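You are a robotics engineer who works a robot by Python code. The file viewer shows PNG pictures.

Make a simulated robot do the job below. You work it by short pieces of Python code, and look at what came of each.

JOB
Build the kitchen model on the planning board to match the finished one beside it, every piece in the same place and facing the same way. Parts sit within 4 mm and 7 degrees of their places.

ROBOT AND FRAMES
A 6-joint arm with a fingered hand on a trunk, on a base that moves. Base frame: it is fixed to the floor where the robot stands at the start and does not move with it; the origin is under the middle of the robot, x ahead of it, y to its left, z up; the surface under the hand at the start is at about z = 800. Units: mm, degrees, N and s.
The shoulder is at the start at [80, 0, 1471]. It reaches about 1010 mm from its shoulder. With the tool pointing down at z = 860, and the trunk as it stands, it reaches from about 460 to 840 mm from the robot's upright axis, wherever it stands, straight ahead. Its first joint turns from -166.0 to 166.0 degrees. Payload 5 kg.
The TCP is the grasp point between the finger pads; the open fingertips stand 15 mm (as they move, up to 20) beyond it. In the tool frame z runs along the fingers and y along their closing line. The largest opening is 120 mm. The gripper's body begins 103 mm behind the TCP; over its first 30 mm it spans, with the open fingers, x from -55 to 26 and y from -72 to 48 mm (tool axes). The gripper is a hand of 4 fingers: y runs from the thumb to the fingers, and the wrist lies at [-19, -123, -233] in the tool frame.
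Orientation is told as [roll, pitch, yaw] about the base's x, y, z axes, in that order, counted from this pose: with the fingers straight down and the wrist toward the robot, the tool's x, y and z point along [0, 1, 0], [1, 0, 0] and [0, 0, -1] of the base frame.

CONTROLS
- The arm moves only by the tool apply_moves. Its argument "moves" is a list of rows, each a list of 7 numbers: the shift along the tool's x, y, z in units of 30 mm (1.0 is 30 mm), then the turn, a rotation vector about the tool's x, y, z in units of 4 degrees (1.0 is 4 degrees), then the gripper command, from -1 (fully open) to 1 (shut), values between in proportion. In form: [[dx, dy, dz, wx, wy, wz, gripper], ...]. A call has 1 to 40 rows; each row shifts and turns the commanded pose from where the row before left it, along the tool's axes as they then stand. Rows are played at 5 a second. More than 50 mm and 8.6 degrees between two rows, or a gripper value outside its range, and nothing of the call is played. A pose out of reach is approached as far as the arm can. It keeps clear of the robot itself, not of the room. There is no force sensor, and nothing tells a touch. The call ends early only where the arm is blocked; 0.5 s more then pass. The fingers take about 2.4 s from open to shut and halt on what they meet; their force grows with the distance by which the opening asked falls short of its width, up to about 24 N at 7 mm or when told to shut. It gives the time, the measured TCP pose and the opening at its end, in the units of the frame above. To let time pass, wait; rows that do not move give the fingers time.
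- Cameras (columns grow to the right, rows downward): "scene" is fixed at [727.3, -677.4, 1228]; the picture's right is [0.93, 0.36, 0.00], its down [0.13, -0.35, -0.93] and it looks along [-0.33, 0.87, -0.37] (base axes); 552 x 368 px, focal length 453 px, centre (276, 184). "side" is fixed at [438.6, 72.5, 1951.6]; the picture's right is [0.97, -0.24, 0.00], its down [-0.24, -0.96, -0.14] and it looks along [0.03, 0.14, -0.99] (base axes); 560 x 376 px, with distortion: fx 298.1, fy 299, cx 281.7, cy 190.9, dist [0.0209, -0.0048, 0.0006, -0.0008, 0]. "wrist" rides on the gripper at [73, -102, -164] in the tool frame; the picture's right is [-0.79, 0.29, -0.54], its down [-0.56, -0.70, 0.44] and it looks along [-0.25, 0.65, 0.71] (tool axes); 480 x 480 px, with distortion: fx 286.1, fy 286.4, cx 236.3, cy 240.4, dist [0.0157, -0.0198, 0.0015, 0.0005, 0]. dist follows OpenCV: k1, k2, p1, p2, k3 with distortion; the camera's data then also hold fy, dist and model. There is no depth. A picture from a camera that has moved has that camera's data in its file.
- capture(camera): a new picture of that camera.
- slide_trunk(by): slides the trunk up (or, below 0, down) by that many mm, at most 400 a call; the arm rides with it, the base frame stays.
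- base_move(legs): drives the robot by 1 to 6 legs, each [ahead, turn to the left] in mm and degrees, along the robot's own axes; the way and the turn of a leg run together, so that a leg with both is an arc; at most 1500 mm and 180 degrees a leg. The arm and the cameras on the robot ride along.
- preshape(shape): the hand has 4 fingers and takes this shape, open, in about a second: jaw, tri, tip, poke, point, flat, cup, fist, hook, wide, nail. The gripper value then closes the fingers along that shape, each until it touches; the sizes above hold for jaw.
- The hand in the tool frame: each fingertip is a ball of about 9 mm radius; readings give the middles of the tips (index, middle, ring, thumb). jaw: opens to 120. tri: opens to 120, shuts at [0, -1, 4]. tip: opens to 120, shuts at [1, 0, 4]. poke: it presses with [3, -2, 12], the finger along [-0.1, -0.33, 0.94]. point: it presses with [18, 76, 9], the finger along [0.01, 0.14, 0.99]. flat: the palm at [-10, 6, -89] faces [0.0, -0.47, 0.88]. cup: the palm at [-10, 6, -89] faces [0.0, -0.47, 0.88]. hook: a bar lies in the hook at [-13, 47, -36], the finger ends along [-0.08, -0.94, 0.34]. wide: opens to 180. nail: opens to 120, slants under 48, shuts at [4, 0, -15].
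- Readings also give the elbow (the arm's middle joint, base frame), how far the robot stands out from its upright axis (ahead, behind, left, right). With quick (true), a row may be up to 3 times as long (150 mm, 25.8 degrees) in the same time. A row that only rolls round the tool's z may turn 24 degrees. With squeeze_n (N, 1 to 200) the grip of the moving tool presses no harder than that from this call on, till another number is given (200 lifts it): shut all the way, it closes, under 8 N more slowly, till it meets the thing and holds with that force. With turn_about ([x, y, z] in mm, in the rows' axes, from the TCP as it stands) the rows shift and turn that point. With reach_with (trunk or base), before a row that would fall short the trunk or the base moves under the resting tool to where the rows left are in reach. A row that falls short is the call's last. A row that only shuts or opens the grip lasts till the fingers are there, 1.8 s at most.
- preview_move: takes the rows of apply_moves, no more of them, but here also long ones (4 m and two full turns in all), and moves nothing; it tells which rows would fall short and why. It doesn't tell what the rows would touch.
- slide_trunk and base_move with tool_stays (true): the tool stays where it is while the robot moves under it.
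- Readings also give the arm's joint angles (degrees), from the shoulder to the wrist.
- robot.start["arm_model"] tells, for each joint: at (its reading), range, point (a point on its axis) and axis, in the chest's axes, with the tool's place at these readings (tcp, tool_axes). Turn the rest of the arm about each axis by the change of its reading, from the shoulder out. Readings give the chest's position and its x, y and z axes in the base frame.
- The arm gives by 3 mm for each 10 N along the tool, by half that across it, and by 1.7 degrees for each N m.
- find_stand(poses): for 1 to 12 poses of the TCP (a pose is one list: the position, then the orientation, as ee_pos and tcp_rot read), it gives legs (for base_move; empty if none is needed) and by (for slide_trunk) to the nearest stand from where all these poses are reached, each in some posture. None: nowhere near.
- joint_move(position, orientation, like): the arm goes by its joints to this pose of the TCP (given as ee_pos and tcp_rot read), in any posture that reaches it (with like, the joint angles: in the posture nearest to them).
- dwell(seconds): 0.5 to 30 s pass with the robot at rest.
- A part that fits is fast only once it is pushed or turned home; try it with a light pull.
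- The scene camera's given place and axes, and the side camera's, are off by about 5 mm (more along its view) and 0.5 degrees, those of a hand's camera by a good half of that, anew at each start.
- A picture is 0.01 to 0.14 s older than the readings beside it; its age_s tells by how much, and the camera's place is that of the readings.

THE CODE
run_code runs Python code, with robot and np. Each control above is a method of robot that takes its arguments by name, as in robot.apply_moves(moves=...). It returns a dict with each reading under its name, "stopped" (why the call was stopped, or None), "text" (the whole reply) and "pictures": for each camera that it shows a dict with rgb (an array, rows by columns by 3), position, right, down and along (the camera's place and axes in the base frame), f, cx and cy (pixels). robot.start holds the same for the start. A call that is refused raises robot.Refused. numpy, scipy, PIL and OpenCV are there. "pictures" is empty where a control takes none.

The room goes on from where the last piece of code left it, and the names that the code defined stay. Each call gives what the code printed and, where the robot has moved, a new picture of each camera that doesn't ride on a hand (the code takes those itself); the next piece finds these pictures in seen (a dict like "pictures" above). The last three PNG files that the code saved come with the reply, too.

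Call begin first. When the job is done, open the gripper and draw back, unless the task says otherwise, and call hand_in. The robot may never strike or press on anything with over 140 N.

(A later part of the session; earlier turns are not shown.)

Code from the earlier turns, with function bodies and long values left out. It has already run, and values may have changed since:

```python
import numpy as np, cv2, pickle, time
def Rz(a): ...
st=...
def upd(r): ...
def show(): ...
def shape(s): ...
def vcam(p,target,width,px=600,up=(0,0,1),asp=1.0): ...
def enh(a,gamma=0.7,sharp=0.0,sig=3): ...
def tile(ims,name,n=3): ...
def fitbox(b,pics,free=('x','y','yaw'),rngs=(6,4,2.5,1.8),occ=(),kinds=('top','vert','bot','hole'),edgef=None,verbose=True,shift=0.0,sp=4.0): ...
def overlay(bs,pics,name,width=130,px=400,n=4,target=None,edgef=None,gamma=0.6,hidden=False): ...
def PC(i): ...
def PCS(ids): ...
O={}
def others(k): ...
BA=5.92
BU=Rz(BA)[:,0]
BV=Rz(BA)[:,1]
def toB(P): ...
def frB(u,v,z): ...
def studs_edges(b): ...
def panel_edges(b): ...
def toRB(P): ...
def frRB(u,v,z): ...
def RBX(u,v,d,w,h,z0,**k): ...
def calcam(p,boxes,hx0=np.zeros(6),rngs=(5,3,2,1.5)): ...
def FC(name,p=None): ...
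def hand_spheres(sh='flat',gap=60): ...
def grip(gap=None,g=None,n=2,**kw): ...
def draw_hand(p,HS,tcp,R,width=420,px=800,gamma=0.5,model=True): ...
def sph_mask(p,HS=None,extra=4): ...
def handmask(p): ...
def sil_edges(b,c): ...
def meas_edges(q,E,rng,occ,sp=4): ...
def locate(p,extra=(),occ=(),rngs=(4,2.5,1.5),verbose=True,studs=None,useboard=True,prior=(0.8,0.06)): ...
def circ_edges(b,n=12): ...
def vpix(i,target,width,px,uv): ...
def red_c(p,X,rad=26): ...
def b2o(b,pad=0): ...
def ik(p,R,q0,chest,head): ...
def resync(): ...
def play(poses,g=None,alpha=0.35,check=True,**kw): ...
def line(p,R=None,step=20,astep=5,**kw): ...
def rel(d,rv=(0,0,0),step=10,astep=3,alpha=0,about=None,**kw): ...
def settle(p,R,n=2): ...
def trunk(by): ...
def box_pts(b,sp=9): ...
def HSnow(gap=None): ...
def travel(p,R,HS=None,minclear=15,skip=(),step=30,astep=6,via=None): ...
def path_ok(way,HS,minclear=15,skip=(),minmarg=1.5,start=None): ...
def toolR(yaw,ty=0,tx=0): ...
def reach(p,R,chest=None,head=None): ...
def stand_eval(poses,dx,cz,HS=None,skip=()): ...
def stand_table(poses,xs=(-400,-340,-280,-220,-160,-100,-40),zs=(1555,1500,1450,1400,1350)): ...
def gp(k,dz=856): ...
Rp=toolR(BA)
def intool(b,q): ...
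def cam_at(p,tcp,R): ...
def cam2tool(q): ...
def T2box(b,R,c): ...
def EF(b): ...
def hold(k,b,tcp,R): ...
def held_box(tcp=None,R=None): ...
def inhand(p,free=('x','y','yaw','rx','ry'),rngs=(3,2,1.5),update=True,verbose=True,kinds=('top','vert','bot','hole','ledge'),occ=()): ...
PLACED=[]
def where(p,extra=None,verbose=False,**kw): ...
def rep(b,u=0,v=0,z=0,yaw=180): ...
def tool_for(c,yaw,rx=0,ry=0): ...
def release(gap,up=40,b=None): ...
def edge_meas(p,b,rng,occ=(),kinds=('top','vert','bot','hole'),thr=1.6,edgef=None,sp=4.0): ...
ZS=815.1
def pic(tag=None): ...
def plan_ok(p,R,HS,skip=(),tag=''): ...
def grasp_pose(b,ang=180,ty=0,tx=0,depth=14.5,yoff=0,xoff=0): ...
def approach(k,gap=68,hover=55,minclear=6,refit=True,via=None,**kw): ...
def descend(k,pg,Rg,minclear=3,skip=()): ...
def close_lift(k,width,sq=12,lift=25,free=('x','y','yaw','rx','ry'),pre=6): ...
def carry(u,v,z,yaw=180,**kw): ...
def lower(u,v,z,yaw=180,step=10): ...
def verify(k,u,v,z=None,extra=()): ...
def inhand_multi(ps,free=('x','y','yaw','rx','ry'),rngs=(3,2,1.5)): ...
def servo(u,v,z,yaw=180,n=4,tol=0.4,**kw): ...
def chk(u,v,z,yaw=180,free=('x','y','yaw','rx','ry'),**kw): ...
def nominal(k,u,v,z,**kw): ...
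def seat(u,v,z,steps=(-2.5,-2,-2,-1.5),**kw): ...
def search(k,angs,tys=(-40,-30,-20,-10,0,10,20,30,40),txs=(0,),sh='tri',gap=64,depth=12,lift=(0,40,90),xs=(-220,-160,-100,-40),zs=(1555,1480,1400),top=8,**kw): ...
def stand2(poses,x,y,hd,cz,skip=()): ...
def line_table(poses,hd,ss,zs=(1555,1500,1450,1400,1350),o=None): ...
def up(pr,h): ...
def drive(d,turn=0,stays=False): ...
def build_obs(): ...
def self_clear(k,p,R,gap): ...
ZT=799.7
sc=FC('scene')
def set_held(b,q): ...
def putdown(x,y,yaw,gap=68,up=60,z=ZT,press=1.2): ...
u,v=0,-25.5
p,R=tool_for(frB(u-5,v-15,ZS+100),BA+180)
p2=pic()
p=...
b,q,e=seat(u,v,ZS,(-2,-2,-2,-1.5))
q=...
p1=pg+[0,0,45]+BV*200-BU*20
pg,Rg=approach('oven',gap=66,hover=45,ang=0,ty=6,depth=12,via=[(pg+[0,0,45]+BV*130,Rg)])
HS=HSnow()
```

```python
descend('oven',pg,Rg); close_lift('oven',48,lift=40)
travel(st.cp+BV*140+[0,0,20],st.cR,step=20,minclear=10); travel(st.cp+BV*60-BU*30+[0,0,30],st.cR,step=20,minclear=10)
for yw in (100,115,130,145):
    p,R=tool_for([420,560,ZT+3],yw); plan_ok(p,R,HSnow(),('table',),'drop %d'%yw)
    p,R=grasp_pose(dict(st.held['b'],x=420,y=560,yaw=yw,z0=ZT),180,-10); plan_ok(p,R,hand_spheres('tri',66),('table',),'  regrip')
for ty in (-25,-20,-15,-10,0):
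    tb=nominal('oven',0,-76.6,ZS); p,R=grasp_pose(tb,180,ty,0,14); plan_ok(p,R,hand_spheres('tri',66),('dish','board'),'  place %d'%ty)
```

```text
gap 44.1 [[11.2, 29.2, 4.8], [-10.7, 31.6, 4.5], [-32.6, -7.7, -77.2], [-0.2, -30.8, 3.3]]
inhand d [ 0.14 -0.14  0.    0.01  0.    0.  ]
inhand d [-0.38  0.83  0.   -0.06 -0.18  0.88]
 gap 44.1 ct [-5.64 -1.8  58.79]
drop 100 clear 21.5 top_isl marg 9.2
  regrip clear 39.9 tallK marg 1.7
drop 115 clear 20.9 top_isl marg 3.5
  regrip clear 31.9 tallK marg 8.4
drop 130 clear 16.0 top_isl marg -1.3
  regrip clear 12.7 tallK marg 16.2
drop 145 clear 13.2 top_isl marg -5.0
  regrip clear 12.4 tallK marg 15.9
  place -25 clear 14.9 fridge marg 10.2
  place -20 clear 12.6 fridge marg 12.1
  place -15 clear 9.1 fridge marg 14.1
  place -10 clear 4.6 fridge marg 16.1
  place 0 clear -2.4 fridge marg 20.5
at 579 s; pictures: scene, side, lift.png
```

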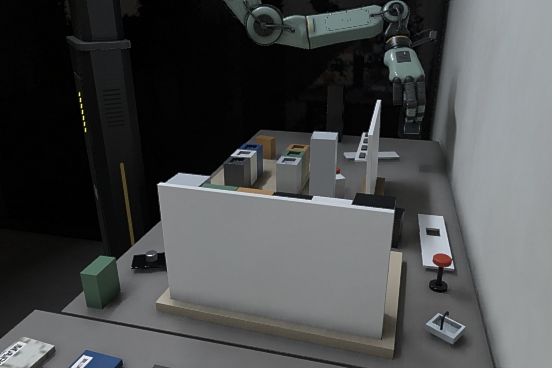

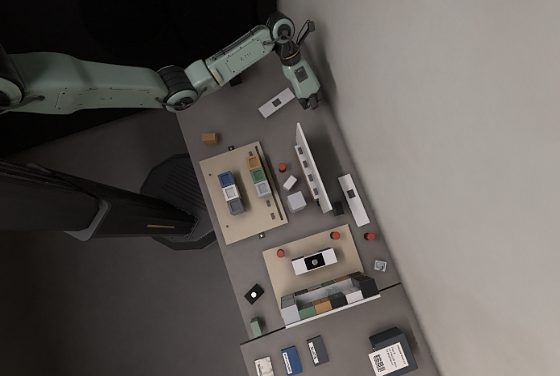

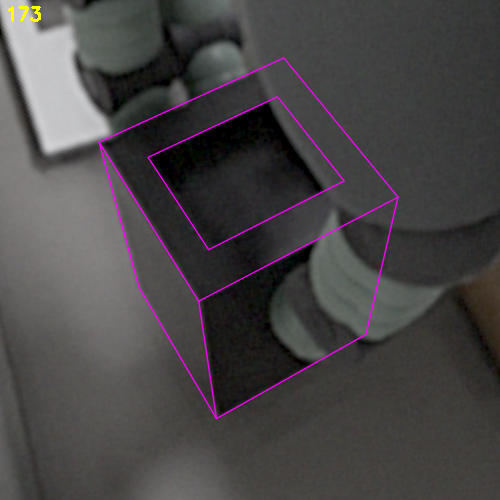

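```python
trunk(50)
for yw in (115,125,135):
    p,R=tool_for([410,545,ZT+30],yw); plan_ok(p,R,HSnow(),('table',),'drop %d'%yw)
p,R=tool_for([410,545,ZT+30],120)
travel(p,R,via=[([540,530,960],toolR(-20,6)),([440,550,930],toolR(50,6))])
q=pic(); inhand(q)
bb,q=putdown(410,545,120); overlay(bb,[q],'a.png',px=600,width=160); show()
```

```text
t 580.7 p [647.4, 521.7, 998.3] rot [5.8, 0.0, -73.7] gap 44.1 q [32.3, 33.9, 0.0, 65.5, -37.1, -93.1, 88.3] base [-55.9, 395.8, 48.8] chestz 1527.9
drop 115 clear 41.2 top_isl marg 4.9
drop 125 clear 38.2 top_isl marg 1.8
drop 135 clear 36.0 top_isl marg -0.9
inhand d [ 0.65 -0.02  0.    0.04 -0.77 -0.99]
 down: read z -0.1
Traceback (most recent call last):
  File "code67", line 8, in <module>
    bb,q=putdown(410,545,120); overlay(bb,[q],'a.png',px=600,width=160); show()
         ~~~~~~~^^^^^^^^^^^^^
  File "code59", line 8, in putdown
    rel([0,0,press*0.6]); release(gap,up,b)
                          ~~~~~~~^^^^^^^^^^
Exception: preview: would fall short: row 6 (row 6: joint 5 at its end (1 is at the shoulder); short by 4.0 mm and 0.0 degrees; no clear posture reaches the last pose from here; it does with the tool turned by [-13.0, -7.0, 2.0] degrees about the base axes; with reach_with the robot looks for a place from which the rows are in reach)
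fingertips at the last pose, as now bent (base frame): [[378.0, 579.0, 914.0], [398.0, 590.0, 912.0], [450.0, 560.0, 979.0], [432.0, 508.0, 914.0]]
at 594 s; pictures: scene, side
```

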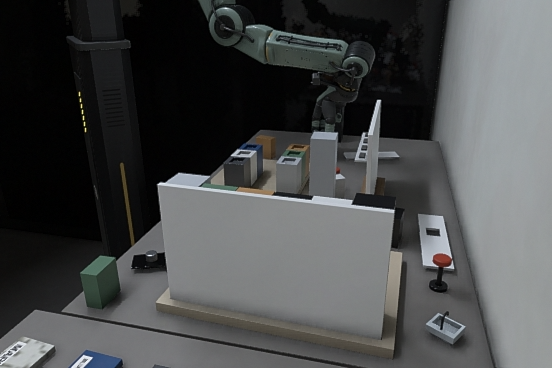

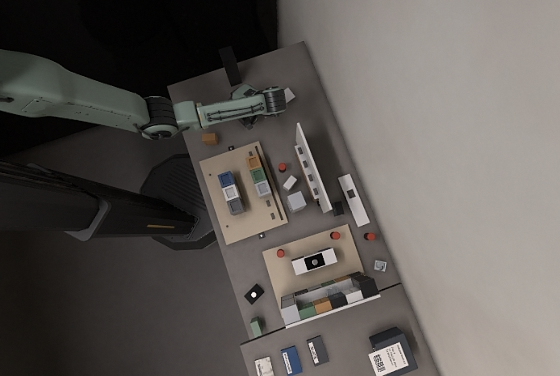

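```python
rel([0,0,40],step=10,alpha=0.3); build_obs(); q=pic()
O['oven']=fitbox(O['oven'],[q],('x','y','yaw'),(4,2.5,1.5),others('oven'),sp=2.5); build_obs()
travel([440,540,930],toolR(60,6)); travel([500,520,940],toolR(0))
shape('nail'); ims=[]
for gp_ in (70,62,58,54,48,40):
    grip(gp_,n=3); upd(robot.dwell(seconds=0.5)); print(gp_,st.r['finger_gap'],st.r['fingertips']); q=pic()
    ims.append(enh(vcam(q,st.p,110,500)['rgb'],0.6,0.5,5))
tile(ims,'a.png',3)
```

```text
{'x': 409.17, 'y': 545.01, 'yaw': 120.18} n 195 views 1 mad 0.19
70 70.5 [[-0.4, 44.0, 3.6], [-11.9, -3.4, -55.8], [-32.6, -8.6, -64.7], [-2.0, -44.5, 2.5]]
62 61.8 [[-0.6, 39.9, -4.0], [-11.9, -3.4, -55.8], [-32.6, -8.6, -64.7], [-0.2, -40.5, -4.5]]
58 58.4 [[1.0, 38.2, -6.2], [-11.9, -3.4, -55.8], [-32.6, -8.6, -64.7], [-0.3, -38.5, -7.5]]
54 54.0 [[0.8, 37.0, -9.5], [-12.3, -4.4, -55.3], [-32.9, -8.8, -65.0], [0.9, -36.7, -11.0]]
48 48.7 [[2.2, 33.3, -13.9], [-12.1, -4.4, -57.2], [-33.0, -8.4, -65.1], [3.0, -34.1, -16.1]]
40 39.9 [[3.3, 28.8, -13.8], [-12.1, -4.4, -57.2], [-33.0, -8.4, -65.1], [1.7, -30.5, -16.2]]
at 615 s; pictures: scene, side, a.png
```

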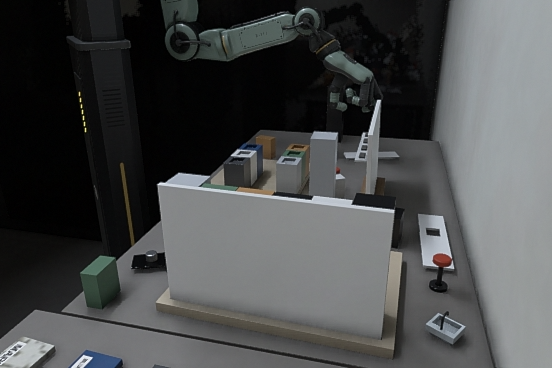

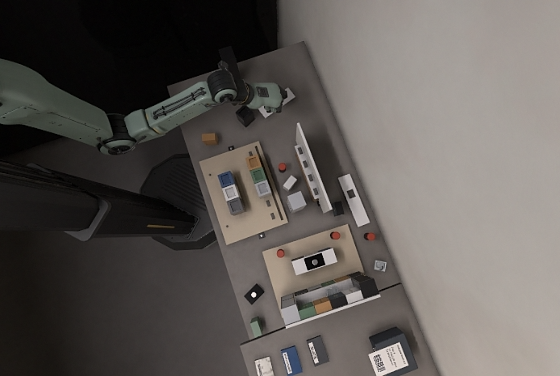

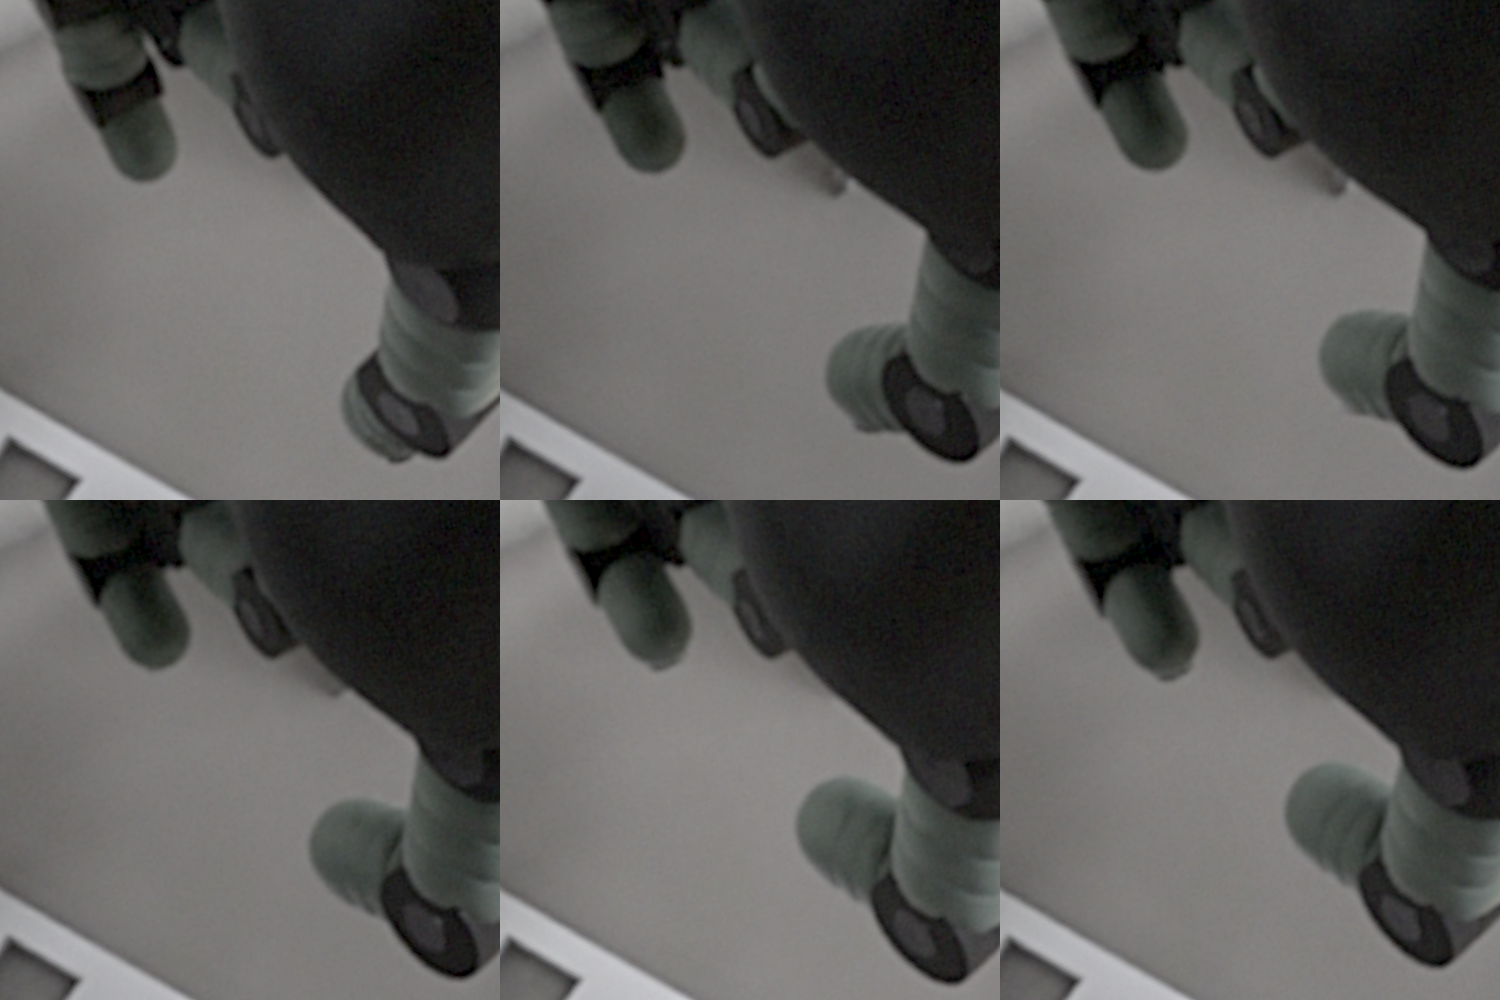

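```python
shape('tri'); grip(62); trunk(-45)
k='top_isl'; kw=dict(ang=180,tx=-1,depth=-4.5+0.0)
b=O[k]; pg,Rg=grasp_pose(b,**kw); print(pg)
pg,Rg=approach(k,gap=62,hover=45,**kw)
descend(k,pg+[0,0,5],Rg)
def relz(k,q,free=('x','y','z0')):
    bb=fitbox(O[k],[q],free,(3,2,1.5),kinds=('top','hole'),verbose=False,sp=2.5); return np.round(q['R'].T@(np.array([bb['x'],bb['y'],bb['z0']+bb['h']])-q['tcp']),2),bb
for i in range(7):
    q=pic(); print(round(st.cp[2],1),round(q['tcp'][2],1),relz(k,q)[0],[t[2] for t in st.r['fingertips']]); 
    if i<6: rel([0,0,-1.2])
overlay(O[k],[q],'a.png',px=800,width=170)
```

```text
t 619.8 p [498.7, 520.5, 894.6] rot [0.1, -0.2, -0.1] gap 62.1 q [42.1, 0.5, 0.0, 104.0, -4.4, -67.6, 7.3] base [-55.9, 395.8, 48.8] chestz 1485.3
[545.03 581.47 813.3 ]
grasp clear 26.6 tallK marg 29.5
{'x': 546.07, 'y': 581.48, 'yaw': 113.12} n 144 views 1 mad 0.07
 seen-known [1.01 0.09 0.04]
818.3 818.6 [-0.12 -1.31  8.77] [4.5, 5.4, -65.1, 3.8]
817.1 816.7 [-0.24 -1.31  7.71] [4.5, 5.4, -65.1, 3.8]
815.9 815.8 [-0.43 -0.45  6.88] [4.5, 5.4, -65.1, 3.8]
814.7 815.3 [-0.44 -0.57  6.35] [4.5, 5.4, -65.1, 3.0]
813.5 815.6 [-0.6  -0.49  6.17] [4.5, 5.4, -65.1, 3.0]
812.3 815.4 [-0.23 -0.69  5.7 ] [4.5, 5.4, -65.1, 2.5]
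811.1 815.1 [-0.68 -0.78  6.02] [4.2, 5.4, -65.1, 4.5]
at 633 s; pictures: scene, side, pre.png, a.png
```

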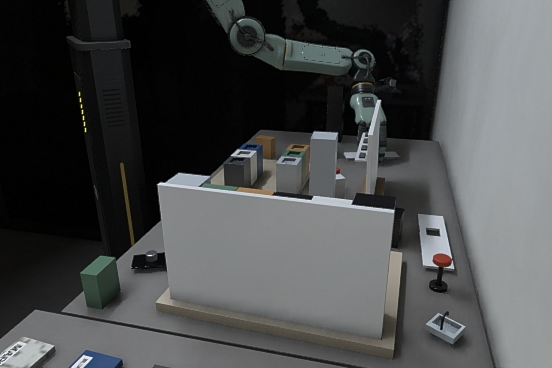

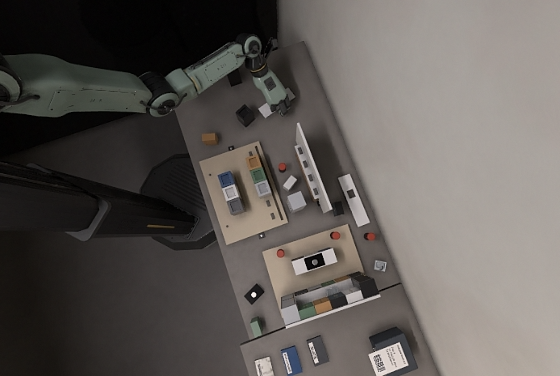

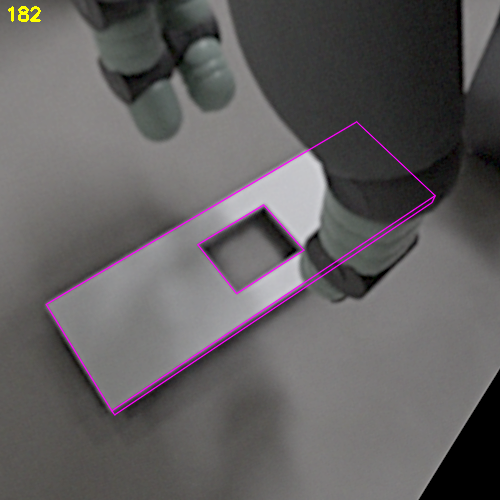

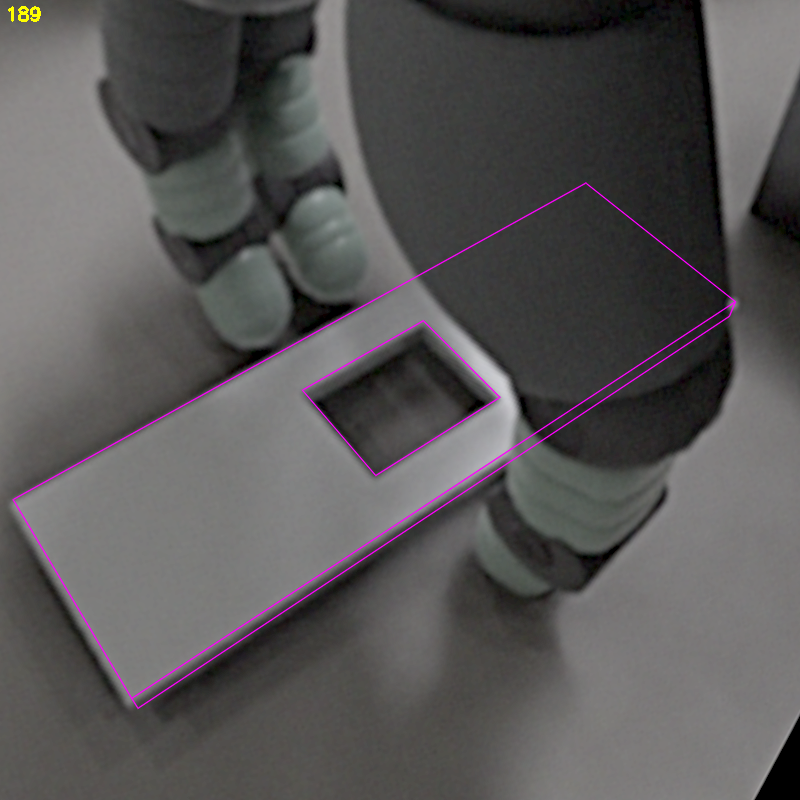

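```python
rel([0,0,2.2]); grip(54); grip(g=1,n=2,squeeze_n=7); q=pic(); print(st.r['finger_gap'],st.r['fingertips'],relz(k,q)[0])
t=q['tcp'].copy(); hold(k,O[k],t,q['R']); inhand(q,('x','y','yaw'),(4,2.5,1.5),kinds=('top','hole'))
rel([0,0,6],step=2); q2=pic(); print(st.r['finger_gap'],st.r['fingertips'],st.cp,q2['tcp'])
b,qq=inhand(q2,('x','y','z0','yaw','rx','ry'),(5,3,2,1.5),kinds=('top','hole'),update=False)
tile(overlay(held_box(q['tcp'],q['R']),[cam_at(q,q['tcp'],q['R'])],None,px=800,width=170)+overlay(held_box(q2['tcp'],q2['R']),[qq],None,px=800,width=170),'a.png')
```

```text
44.6 [[11.6, 30.7, 5.3], [-10.7, 28.7, 4.4], [-32.9, -7.2, -74.8], [0.1, -34.5, 3.9]] [-0.16 -2.29  5.79]
inhand d [-0.85  2.52  0.   -1.14  0.    0.  ]
44.5 [[11.6, 30.7, 5.3], [-11.6, 29.7, 3.5], [-32.7, -4.8, -78.7], [0.5, -33.8, 4.0]] [545.7  581.51 819.35] [545.75 581.4  819.01]
inhand d [ 0.33 -0.26  0.37 -0.61  0.03  0.54]
at 638 s; pictures: scene, side, a.png
```

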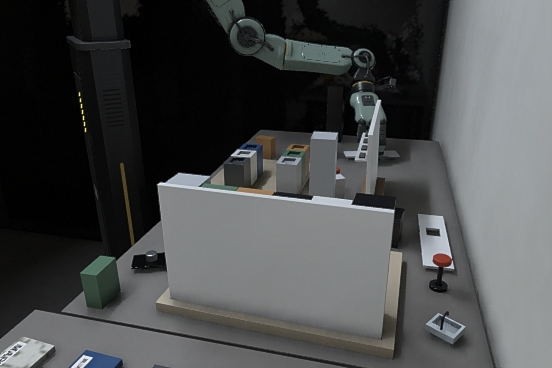

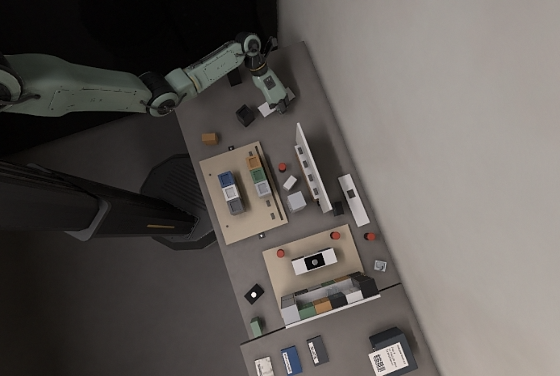

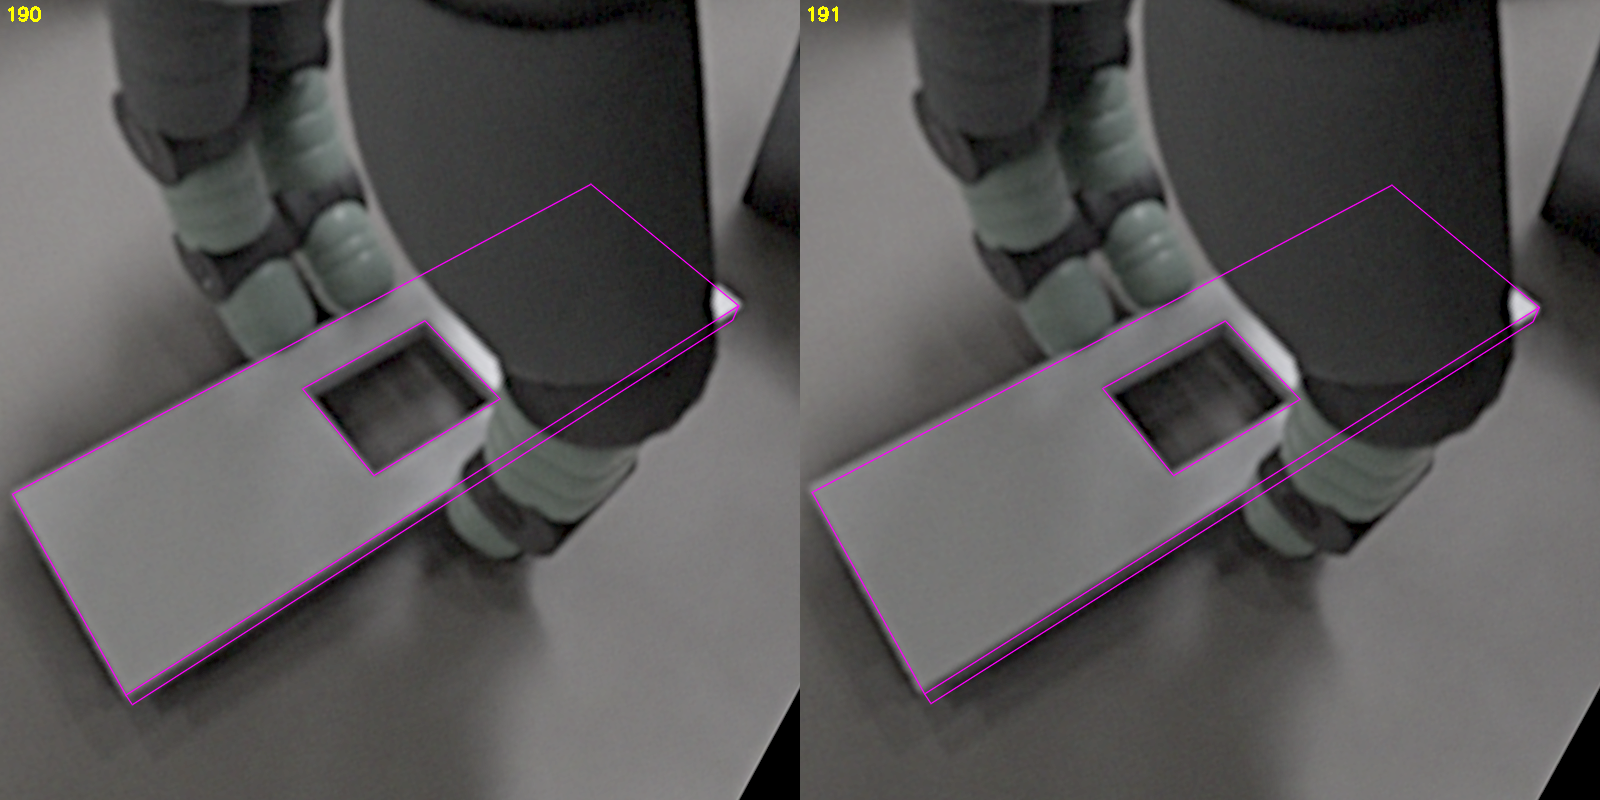

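```python
rel([0,0,5],step=2)
for i in range(3):
    q2=pic(); b,qq=inhand(q2,('x','y','z0','yaw','rx','ry'),(3,2,1.5),kinds=('top','hole'),update=False); print(st.r['finger_gap'])
    upd(robot.dwell(seconds=8))
for s in ([-120,-60,0,80,160]):
    xy=st.chest[:2]+(s-265)*Rz(st.head)[:2,0]; print(s,stand2([(frB(-115,0,897),Rp),(frB(-115,0,940),Rp),(np.array([480,470,930]),toolR(-20))],xy[0],xy[1],st.head,st.chest[2]))
print(reach(frB(-115,0,897),Rp)[:3],reach(frB(-115,0,940),Rp)[:3])
```

```text
inhand d [-0.08 -0.65  0.54  0.66 -0.35 -0.22]
45.1
inhand d [ 0.42 -0.36  0.11 -0.04  1.15  0.7 ]
42.7
inhand d [ 0.57  0.03  0.05 -0.25 -1.47 -0.34]
43.0
-120 None
-60 (np.float64(16.66938730892417), np.float64(168.48119050340657))
0 (np.float64(11.303002725118752), np.float64(168.48119050340657))
80 (np.float64(5.5775629243121365), np.float64(168.48119050340657))
160 (np.float64(2.2006791790265616), np.float64(168.48119050340657))
(array([101.44, -12.56,   0.  , 117.44,  30.99, -84.25, -55.79]), np.True_, np.float64(2.4420689325143847)) (array([101.44, -11.22,   0.  , 123.66,  30.82, -90.74, -51.91]), np.True_, np.float64(3.7793642441394972))
at 665 s; pictures: scene, side
```

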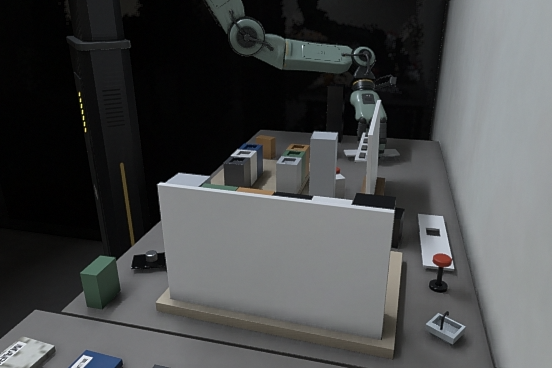

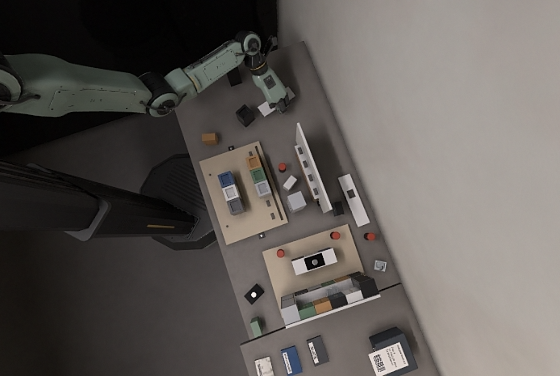

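```python
u,v=-115.2,-0.4; ZW=ZS+71
rel([0,0,95],step=12,alpha=0.3); p0=pic()
p,R=tool_for(frB(u,v,ZW+25),BA+180)
travel(p,R,via=[([440,470,935],toolR(-25,0,-1))],step=15,astep=3); p1=pic(); show()
for p in (p0,p1): b,qq=inhand(p,('x','y','z0','yaw','rx','ry'),(3,2,1.5),kinds=('top','hole'),update=False)
for p in (p0,p1): b,qq=inhand(p,('x','y','yaw'),(3,2,1.5),kinds=('top','hole'),update=False)
sc=FC('scene')
tile(overlay([b]+[O[x] for x in('blue','white','dark')],[qq,sc],None,px=900,width=220),'a.png')
```

```text
Traceback (most recent call last):
  File "code72", line 5, in <module>
    travel(p,R,via=[([440,470,935],toolR(-25,0,-1))],step=15,astep=3); p1=pic(); show()
    ~~~~~~^^^^^^^^^^^^^^^^^^^^^^^^^^^^^^^^^^^^^^^^^^^^^^^^^^^^^^^^^^^
Exception: no path [((32.5, 'orange'), 1)]
at 667 s; pictures: scene, side
```

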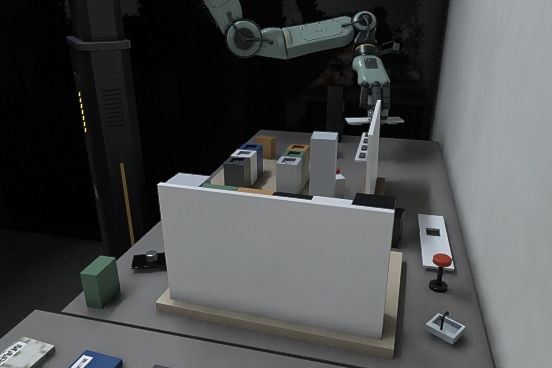

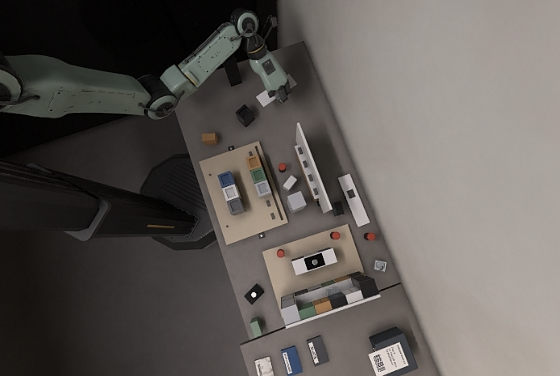

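```python
travel([450,440,935],toolR(-15,0,-1),step=15,astep=3)
drive(-290,0,True)
p,R=tool_for(frB(u,v,ZW+25),BA+180)
travel(p,R,step=15,astep=3); p1=pic(); show()
for p in (p0,p1): b,qq=inhand(p,('x','y','z0','yaw','rx','ry'),(3,2,1.5),kinds=('top','hole'),update=False)
for p in (p0,p1): b,qq=inhand(p,('x','y','yaw'),(3,2,1.5),kinds=('top','hole'),update=False)
sc=FC('scene')
tile(overlay([b]+[O[x] for x in('blue','white','dark')],[qq,sc],None,px=900,width=220),'a.png')
```

```text
t 679.0 p [450.3, 444.2, 934.3] rot [-0.1, -0.6, -14.8] gap 43.3 q [26.1, 27.2, 0.0, 73.4, -23.5, -70.9, 39.7] base [-248.1, 177.4, 49.1] chestz 1487.2
t 683.4 p [295.8, 256.8, 924.3] rot [-0.1, -0.6, 7.1] gap 21.5 q [51.2, -0.8, 0.0, 110.3, 5.8, -72.3, -9.0] base [-248.1, 177.4, 49.1] chestz 1487.2
inhand d [ 0.22  0.48  0.62  0.11 -0.03  0.76]
inhand d [-2.75 -1.22  2.51 -0.27 -0.28  3.12]
inhand d [0.22 0.26 0.   0.16 0.   0.  ]
inhand d [-2.29 -1.13  0.   -0.03  0.    0.  ]
at 684 s; pictures: scene, side, a.png
```

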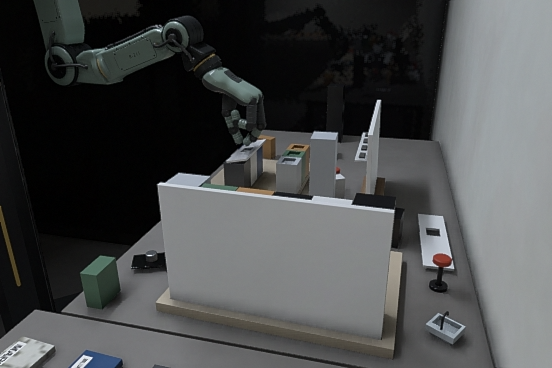

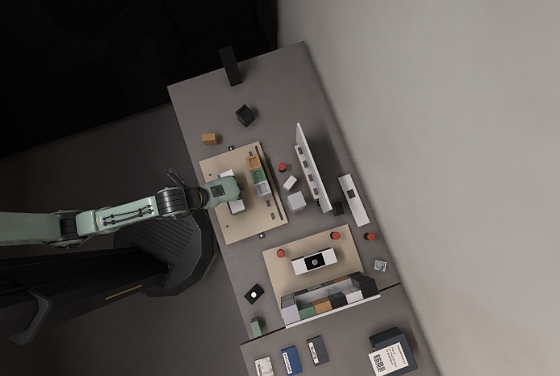

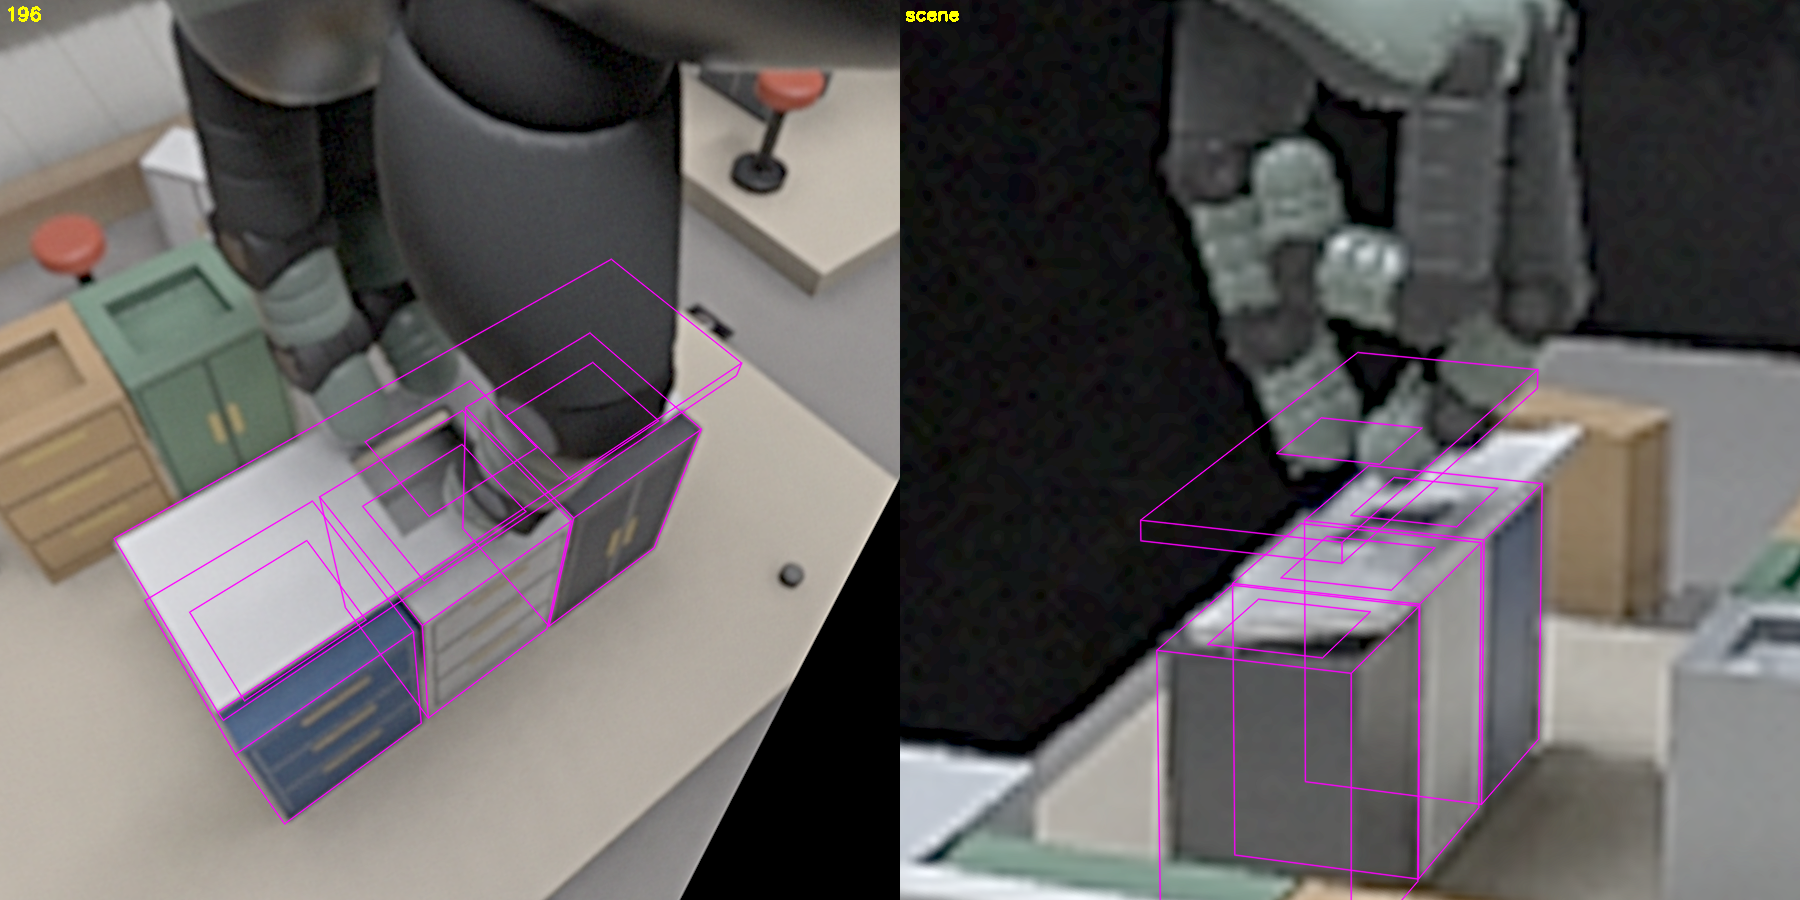

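```python
tb=dict(st.held['b']); st.held=None
grip(66); rel([0,0,20],alpha=0.3)
c=frB(-108,5,0); O['top_isl']=dict(tb,x=c[0],y=c[1],z0=ZW+4,yaw=BA+180,rx=0,ry=0); build_obs()
qs=[pic()]
for p,r in ((frB(-110,-50,960),toolR(6)),(frB(-130,-30,950),toolR(50,0,-10)),(frB(-190,-30,925),toolR(6,0,-22))):
    try: travel(p,r); qs.append(pic())
    except Exception as e: print(e)
qs=[locate(q,extra=[O[x] for x in ('orange','green','dish')],prior=(2,0.12)) for q in qs]
bb=fitbox(O['top_isl'],qs,('x','y','yaw','z0','rx','ry'),(10,8,5,3,2,1.5),kinds=('top','hole')); print(rep(bb,u,0,ZW))
overlay([bb],qs,'a.png',px=700,width=220,n=2)
```

```text
no path [((36.9, 'top_isl'), 1), ((40.8, 'top_isl'), 1), ((49.6, 'top_isl'), 0), ((51.1, 'top_isl'), -1), ((50.5, 'top_isl'), -1), ((51.0, 'top_isl'), 1), ((51.3, 'top_isl'), 0), ((51.0, 'top_isl'), 0), ((39.3, 'top_isl'), 1)]
locate n 403 e [-0.58 -0.75  0.36  0.18  0.09  0.03] mad 0.17
locate n 501 e [ 0.16 -0.88  0.29  0.02  0.14  0.02] mad 0.17
locate n 281 e [-1.27 -0.62 -0.18 -0.    0.04 -0.01] mad 0.1
{'x': 303.03, 'y': 257.71, 'yaw': 185.46, 'z0': 890.73, 'rx': -0.49, 'ry': 11.29} n 314 views 3 mad 0.13
[ 9.75 -0.49  4.63 -0.46 -0.49 11.29]
at 691 s; pictures: scene, side, a.png
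```

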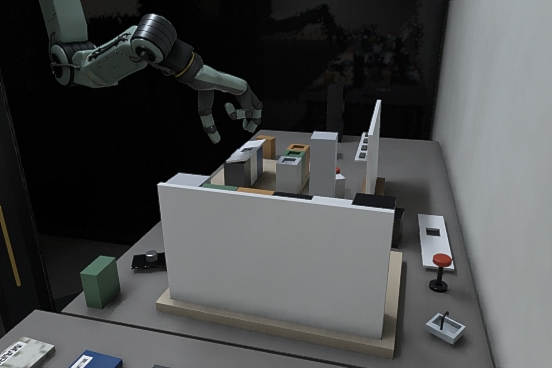

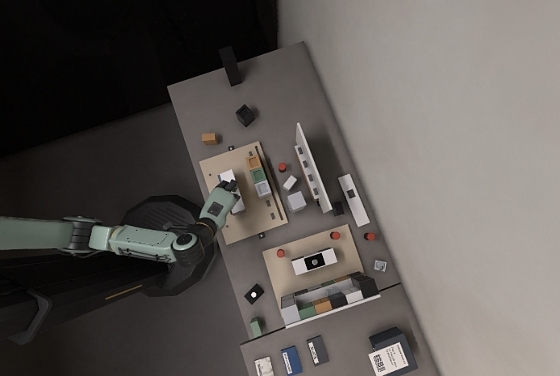

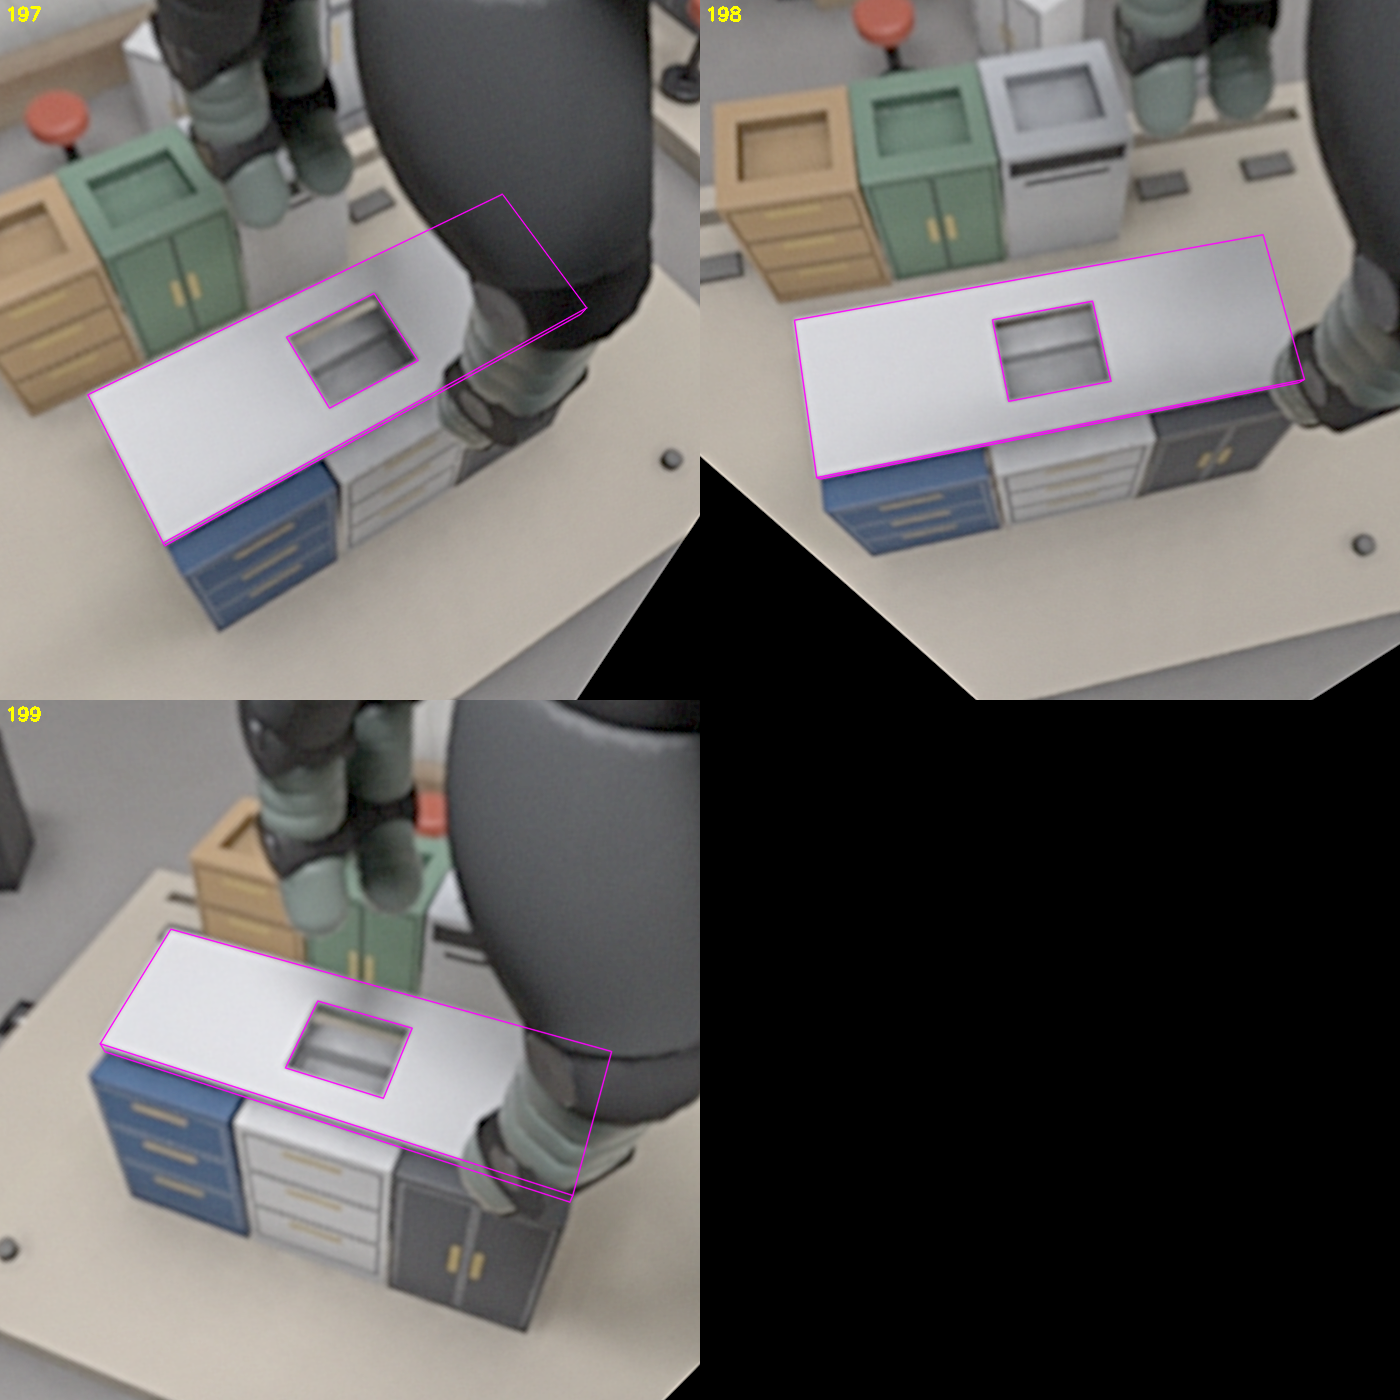

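```python
O['top_isl']=bb; build_obs(); grip(70)
Rp=toolR(BA)
pa=frB(-81.5+9+5-44,-0.5,902.5)
travel(pa+[0,0,30],Rp); descend('top_isl',pa,Rp)
def track(k,b,u,v,z,free=('x','y','yaw','z0','rx','ry'),rngs=(4,2.5,1.5),ex=('orange','green','dish')):
    q=locate(pic(),extra=[O[x] for x in ex],prior=(2,0.12),verbose=False); t,R=cam2tool(q)
    bb=fitbox(b,[q],free,rngs,kinds=('top','hole'),verbose=False,sp=2.5); print(' tcp',toB(t),k,rep(bb,u,v,z)); return bb,q
ims=[]
for d in (0,-4,-2,-2,-2):
    if d: rel(BU*d,step=2)
    bb,q=track('top_isl',bb,u,0,ZW); ims+=overlay(bb,[q],None,px=500,width=190)
tile(ims,'a.png',3)
```

```text
tcp [-112.16   -1.8   902.45] top_isl [ 9.65 -0.92  4.99 -0.68  0.53 12.16]
 tcp [-115.56   -1.14  902.42] top_isl [ 9.78 -0.91  4.87 -0.77  0.77 12.09]
 tcp [-117.41   -1.8   902.31] top_isl [ 8.52 -1.02  4.56 -0.03  0.96 12.08]
 tcp [-119.61   -1.38  902.2 ] top_isl [ 6.07 -0.74  4.28  0.36  0.38 10.75]
 tcp [-120.57   -1.7   902.07] top_isl [ 5.21 -0.93  4.13  0.36  0.49 10.67]
at 701 s; pictures: scene, side, a.png
```

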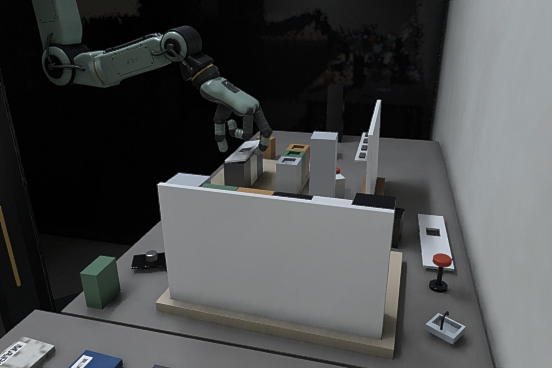

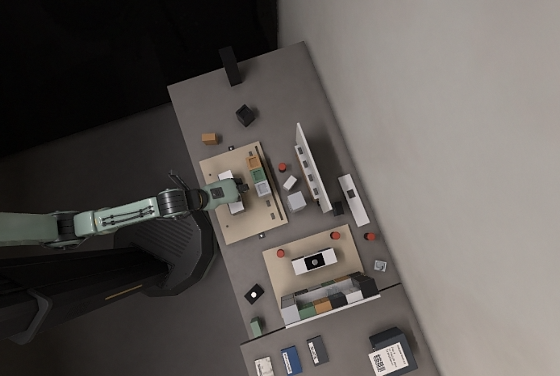

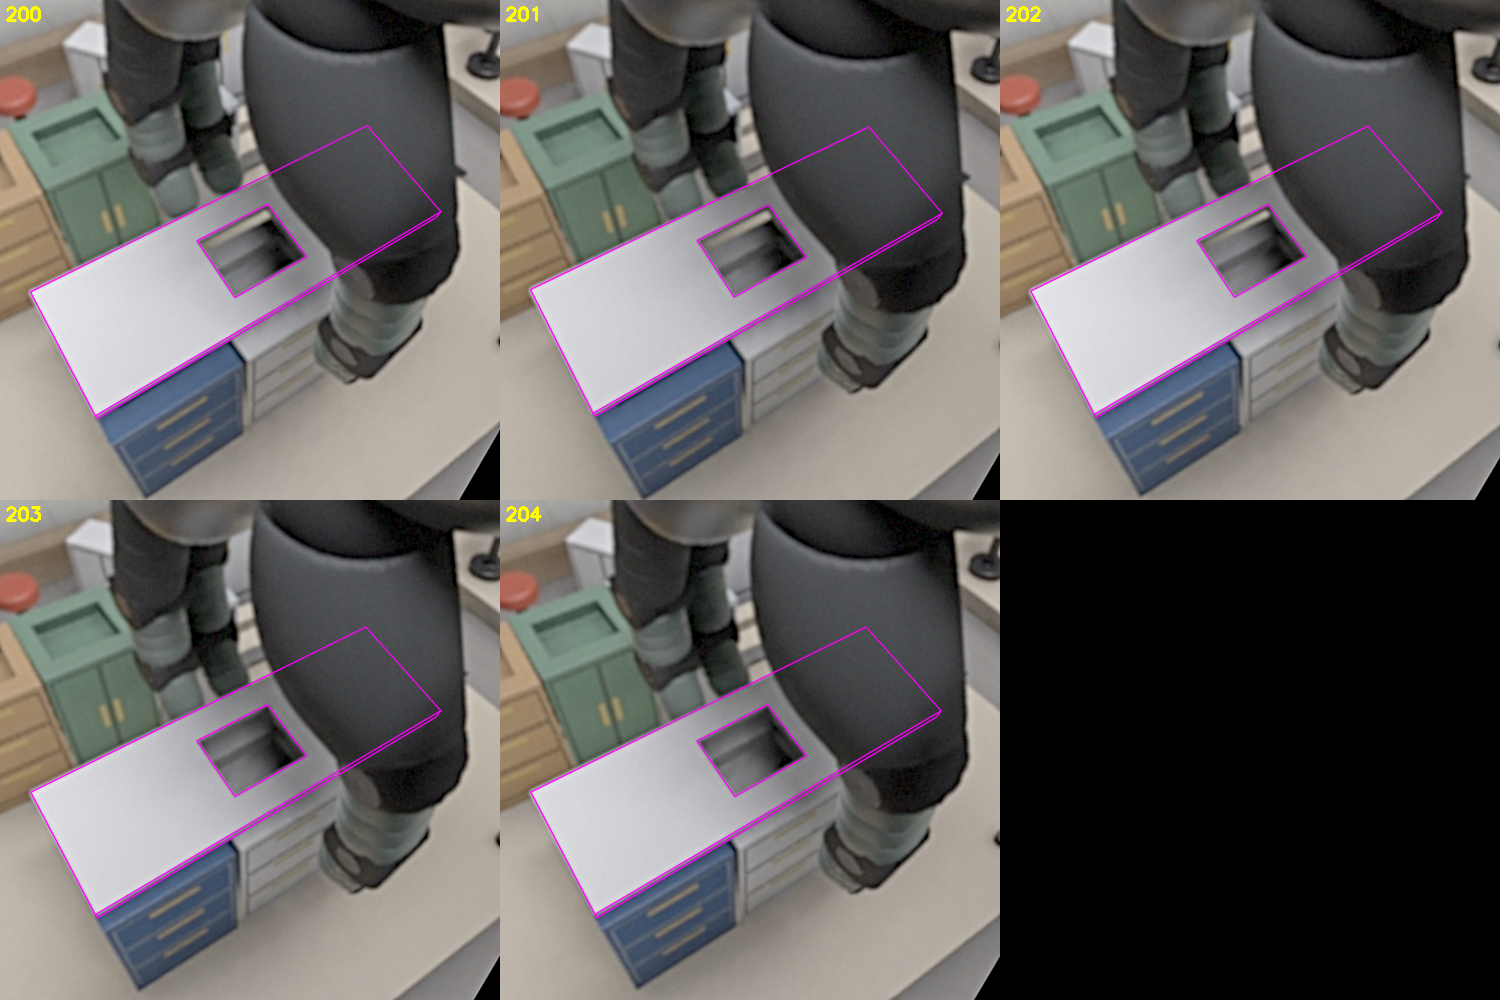

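```python
ims=[]
for d in (-1.5,-1.2,-1.0,-1.0):
    rel(BU*d,step=2)
    bb,q=track('top_isl',bb,u,0,ZW,rngs=(6,4,2.5,1.5)); ims+=overlay(bb,[q],None,px=600,width=190)
    e=rep(bb,u,0,ZW)
    if e[0]<1.0 or abs(e[5])<4: break
tile(ims,'a.png',2)
```

```text
tcp [-122.75   -1.23  901.95] top_isl [ 2.88 -0.83  3.72  0.43  0.48 10.18]
 tcp [-123.71   -1.54  901.9 ] top_isl [ 3.59 -1.28 -0.62 -0.15  0.08 14.16]
 tcp [-124.66   -1.8   901.76] top_isl [ 2.87 -1.16 -0.31 -0.1  -0.8  11.61]
 tcp [-126.24   -1.7   901.77] top_isl [ 0.32 -1.25 -0.4  -0.36  0.6   0.42]
at 705 s; pictures: scene, side, a.png
```

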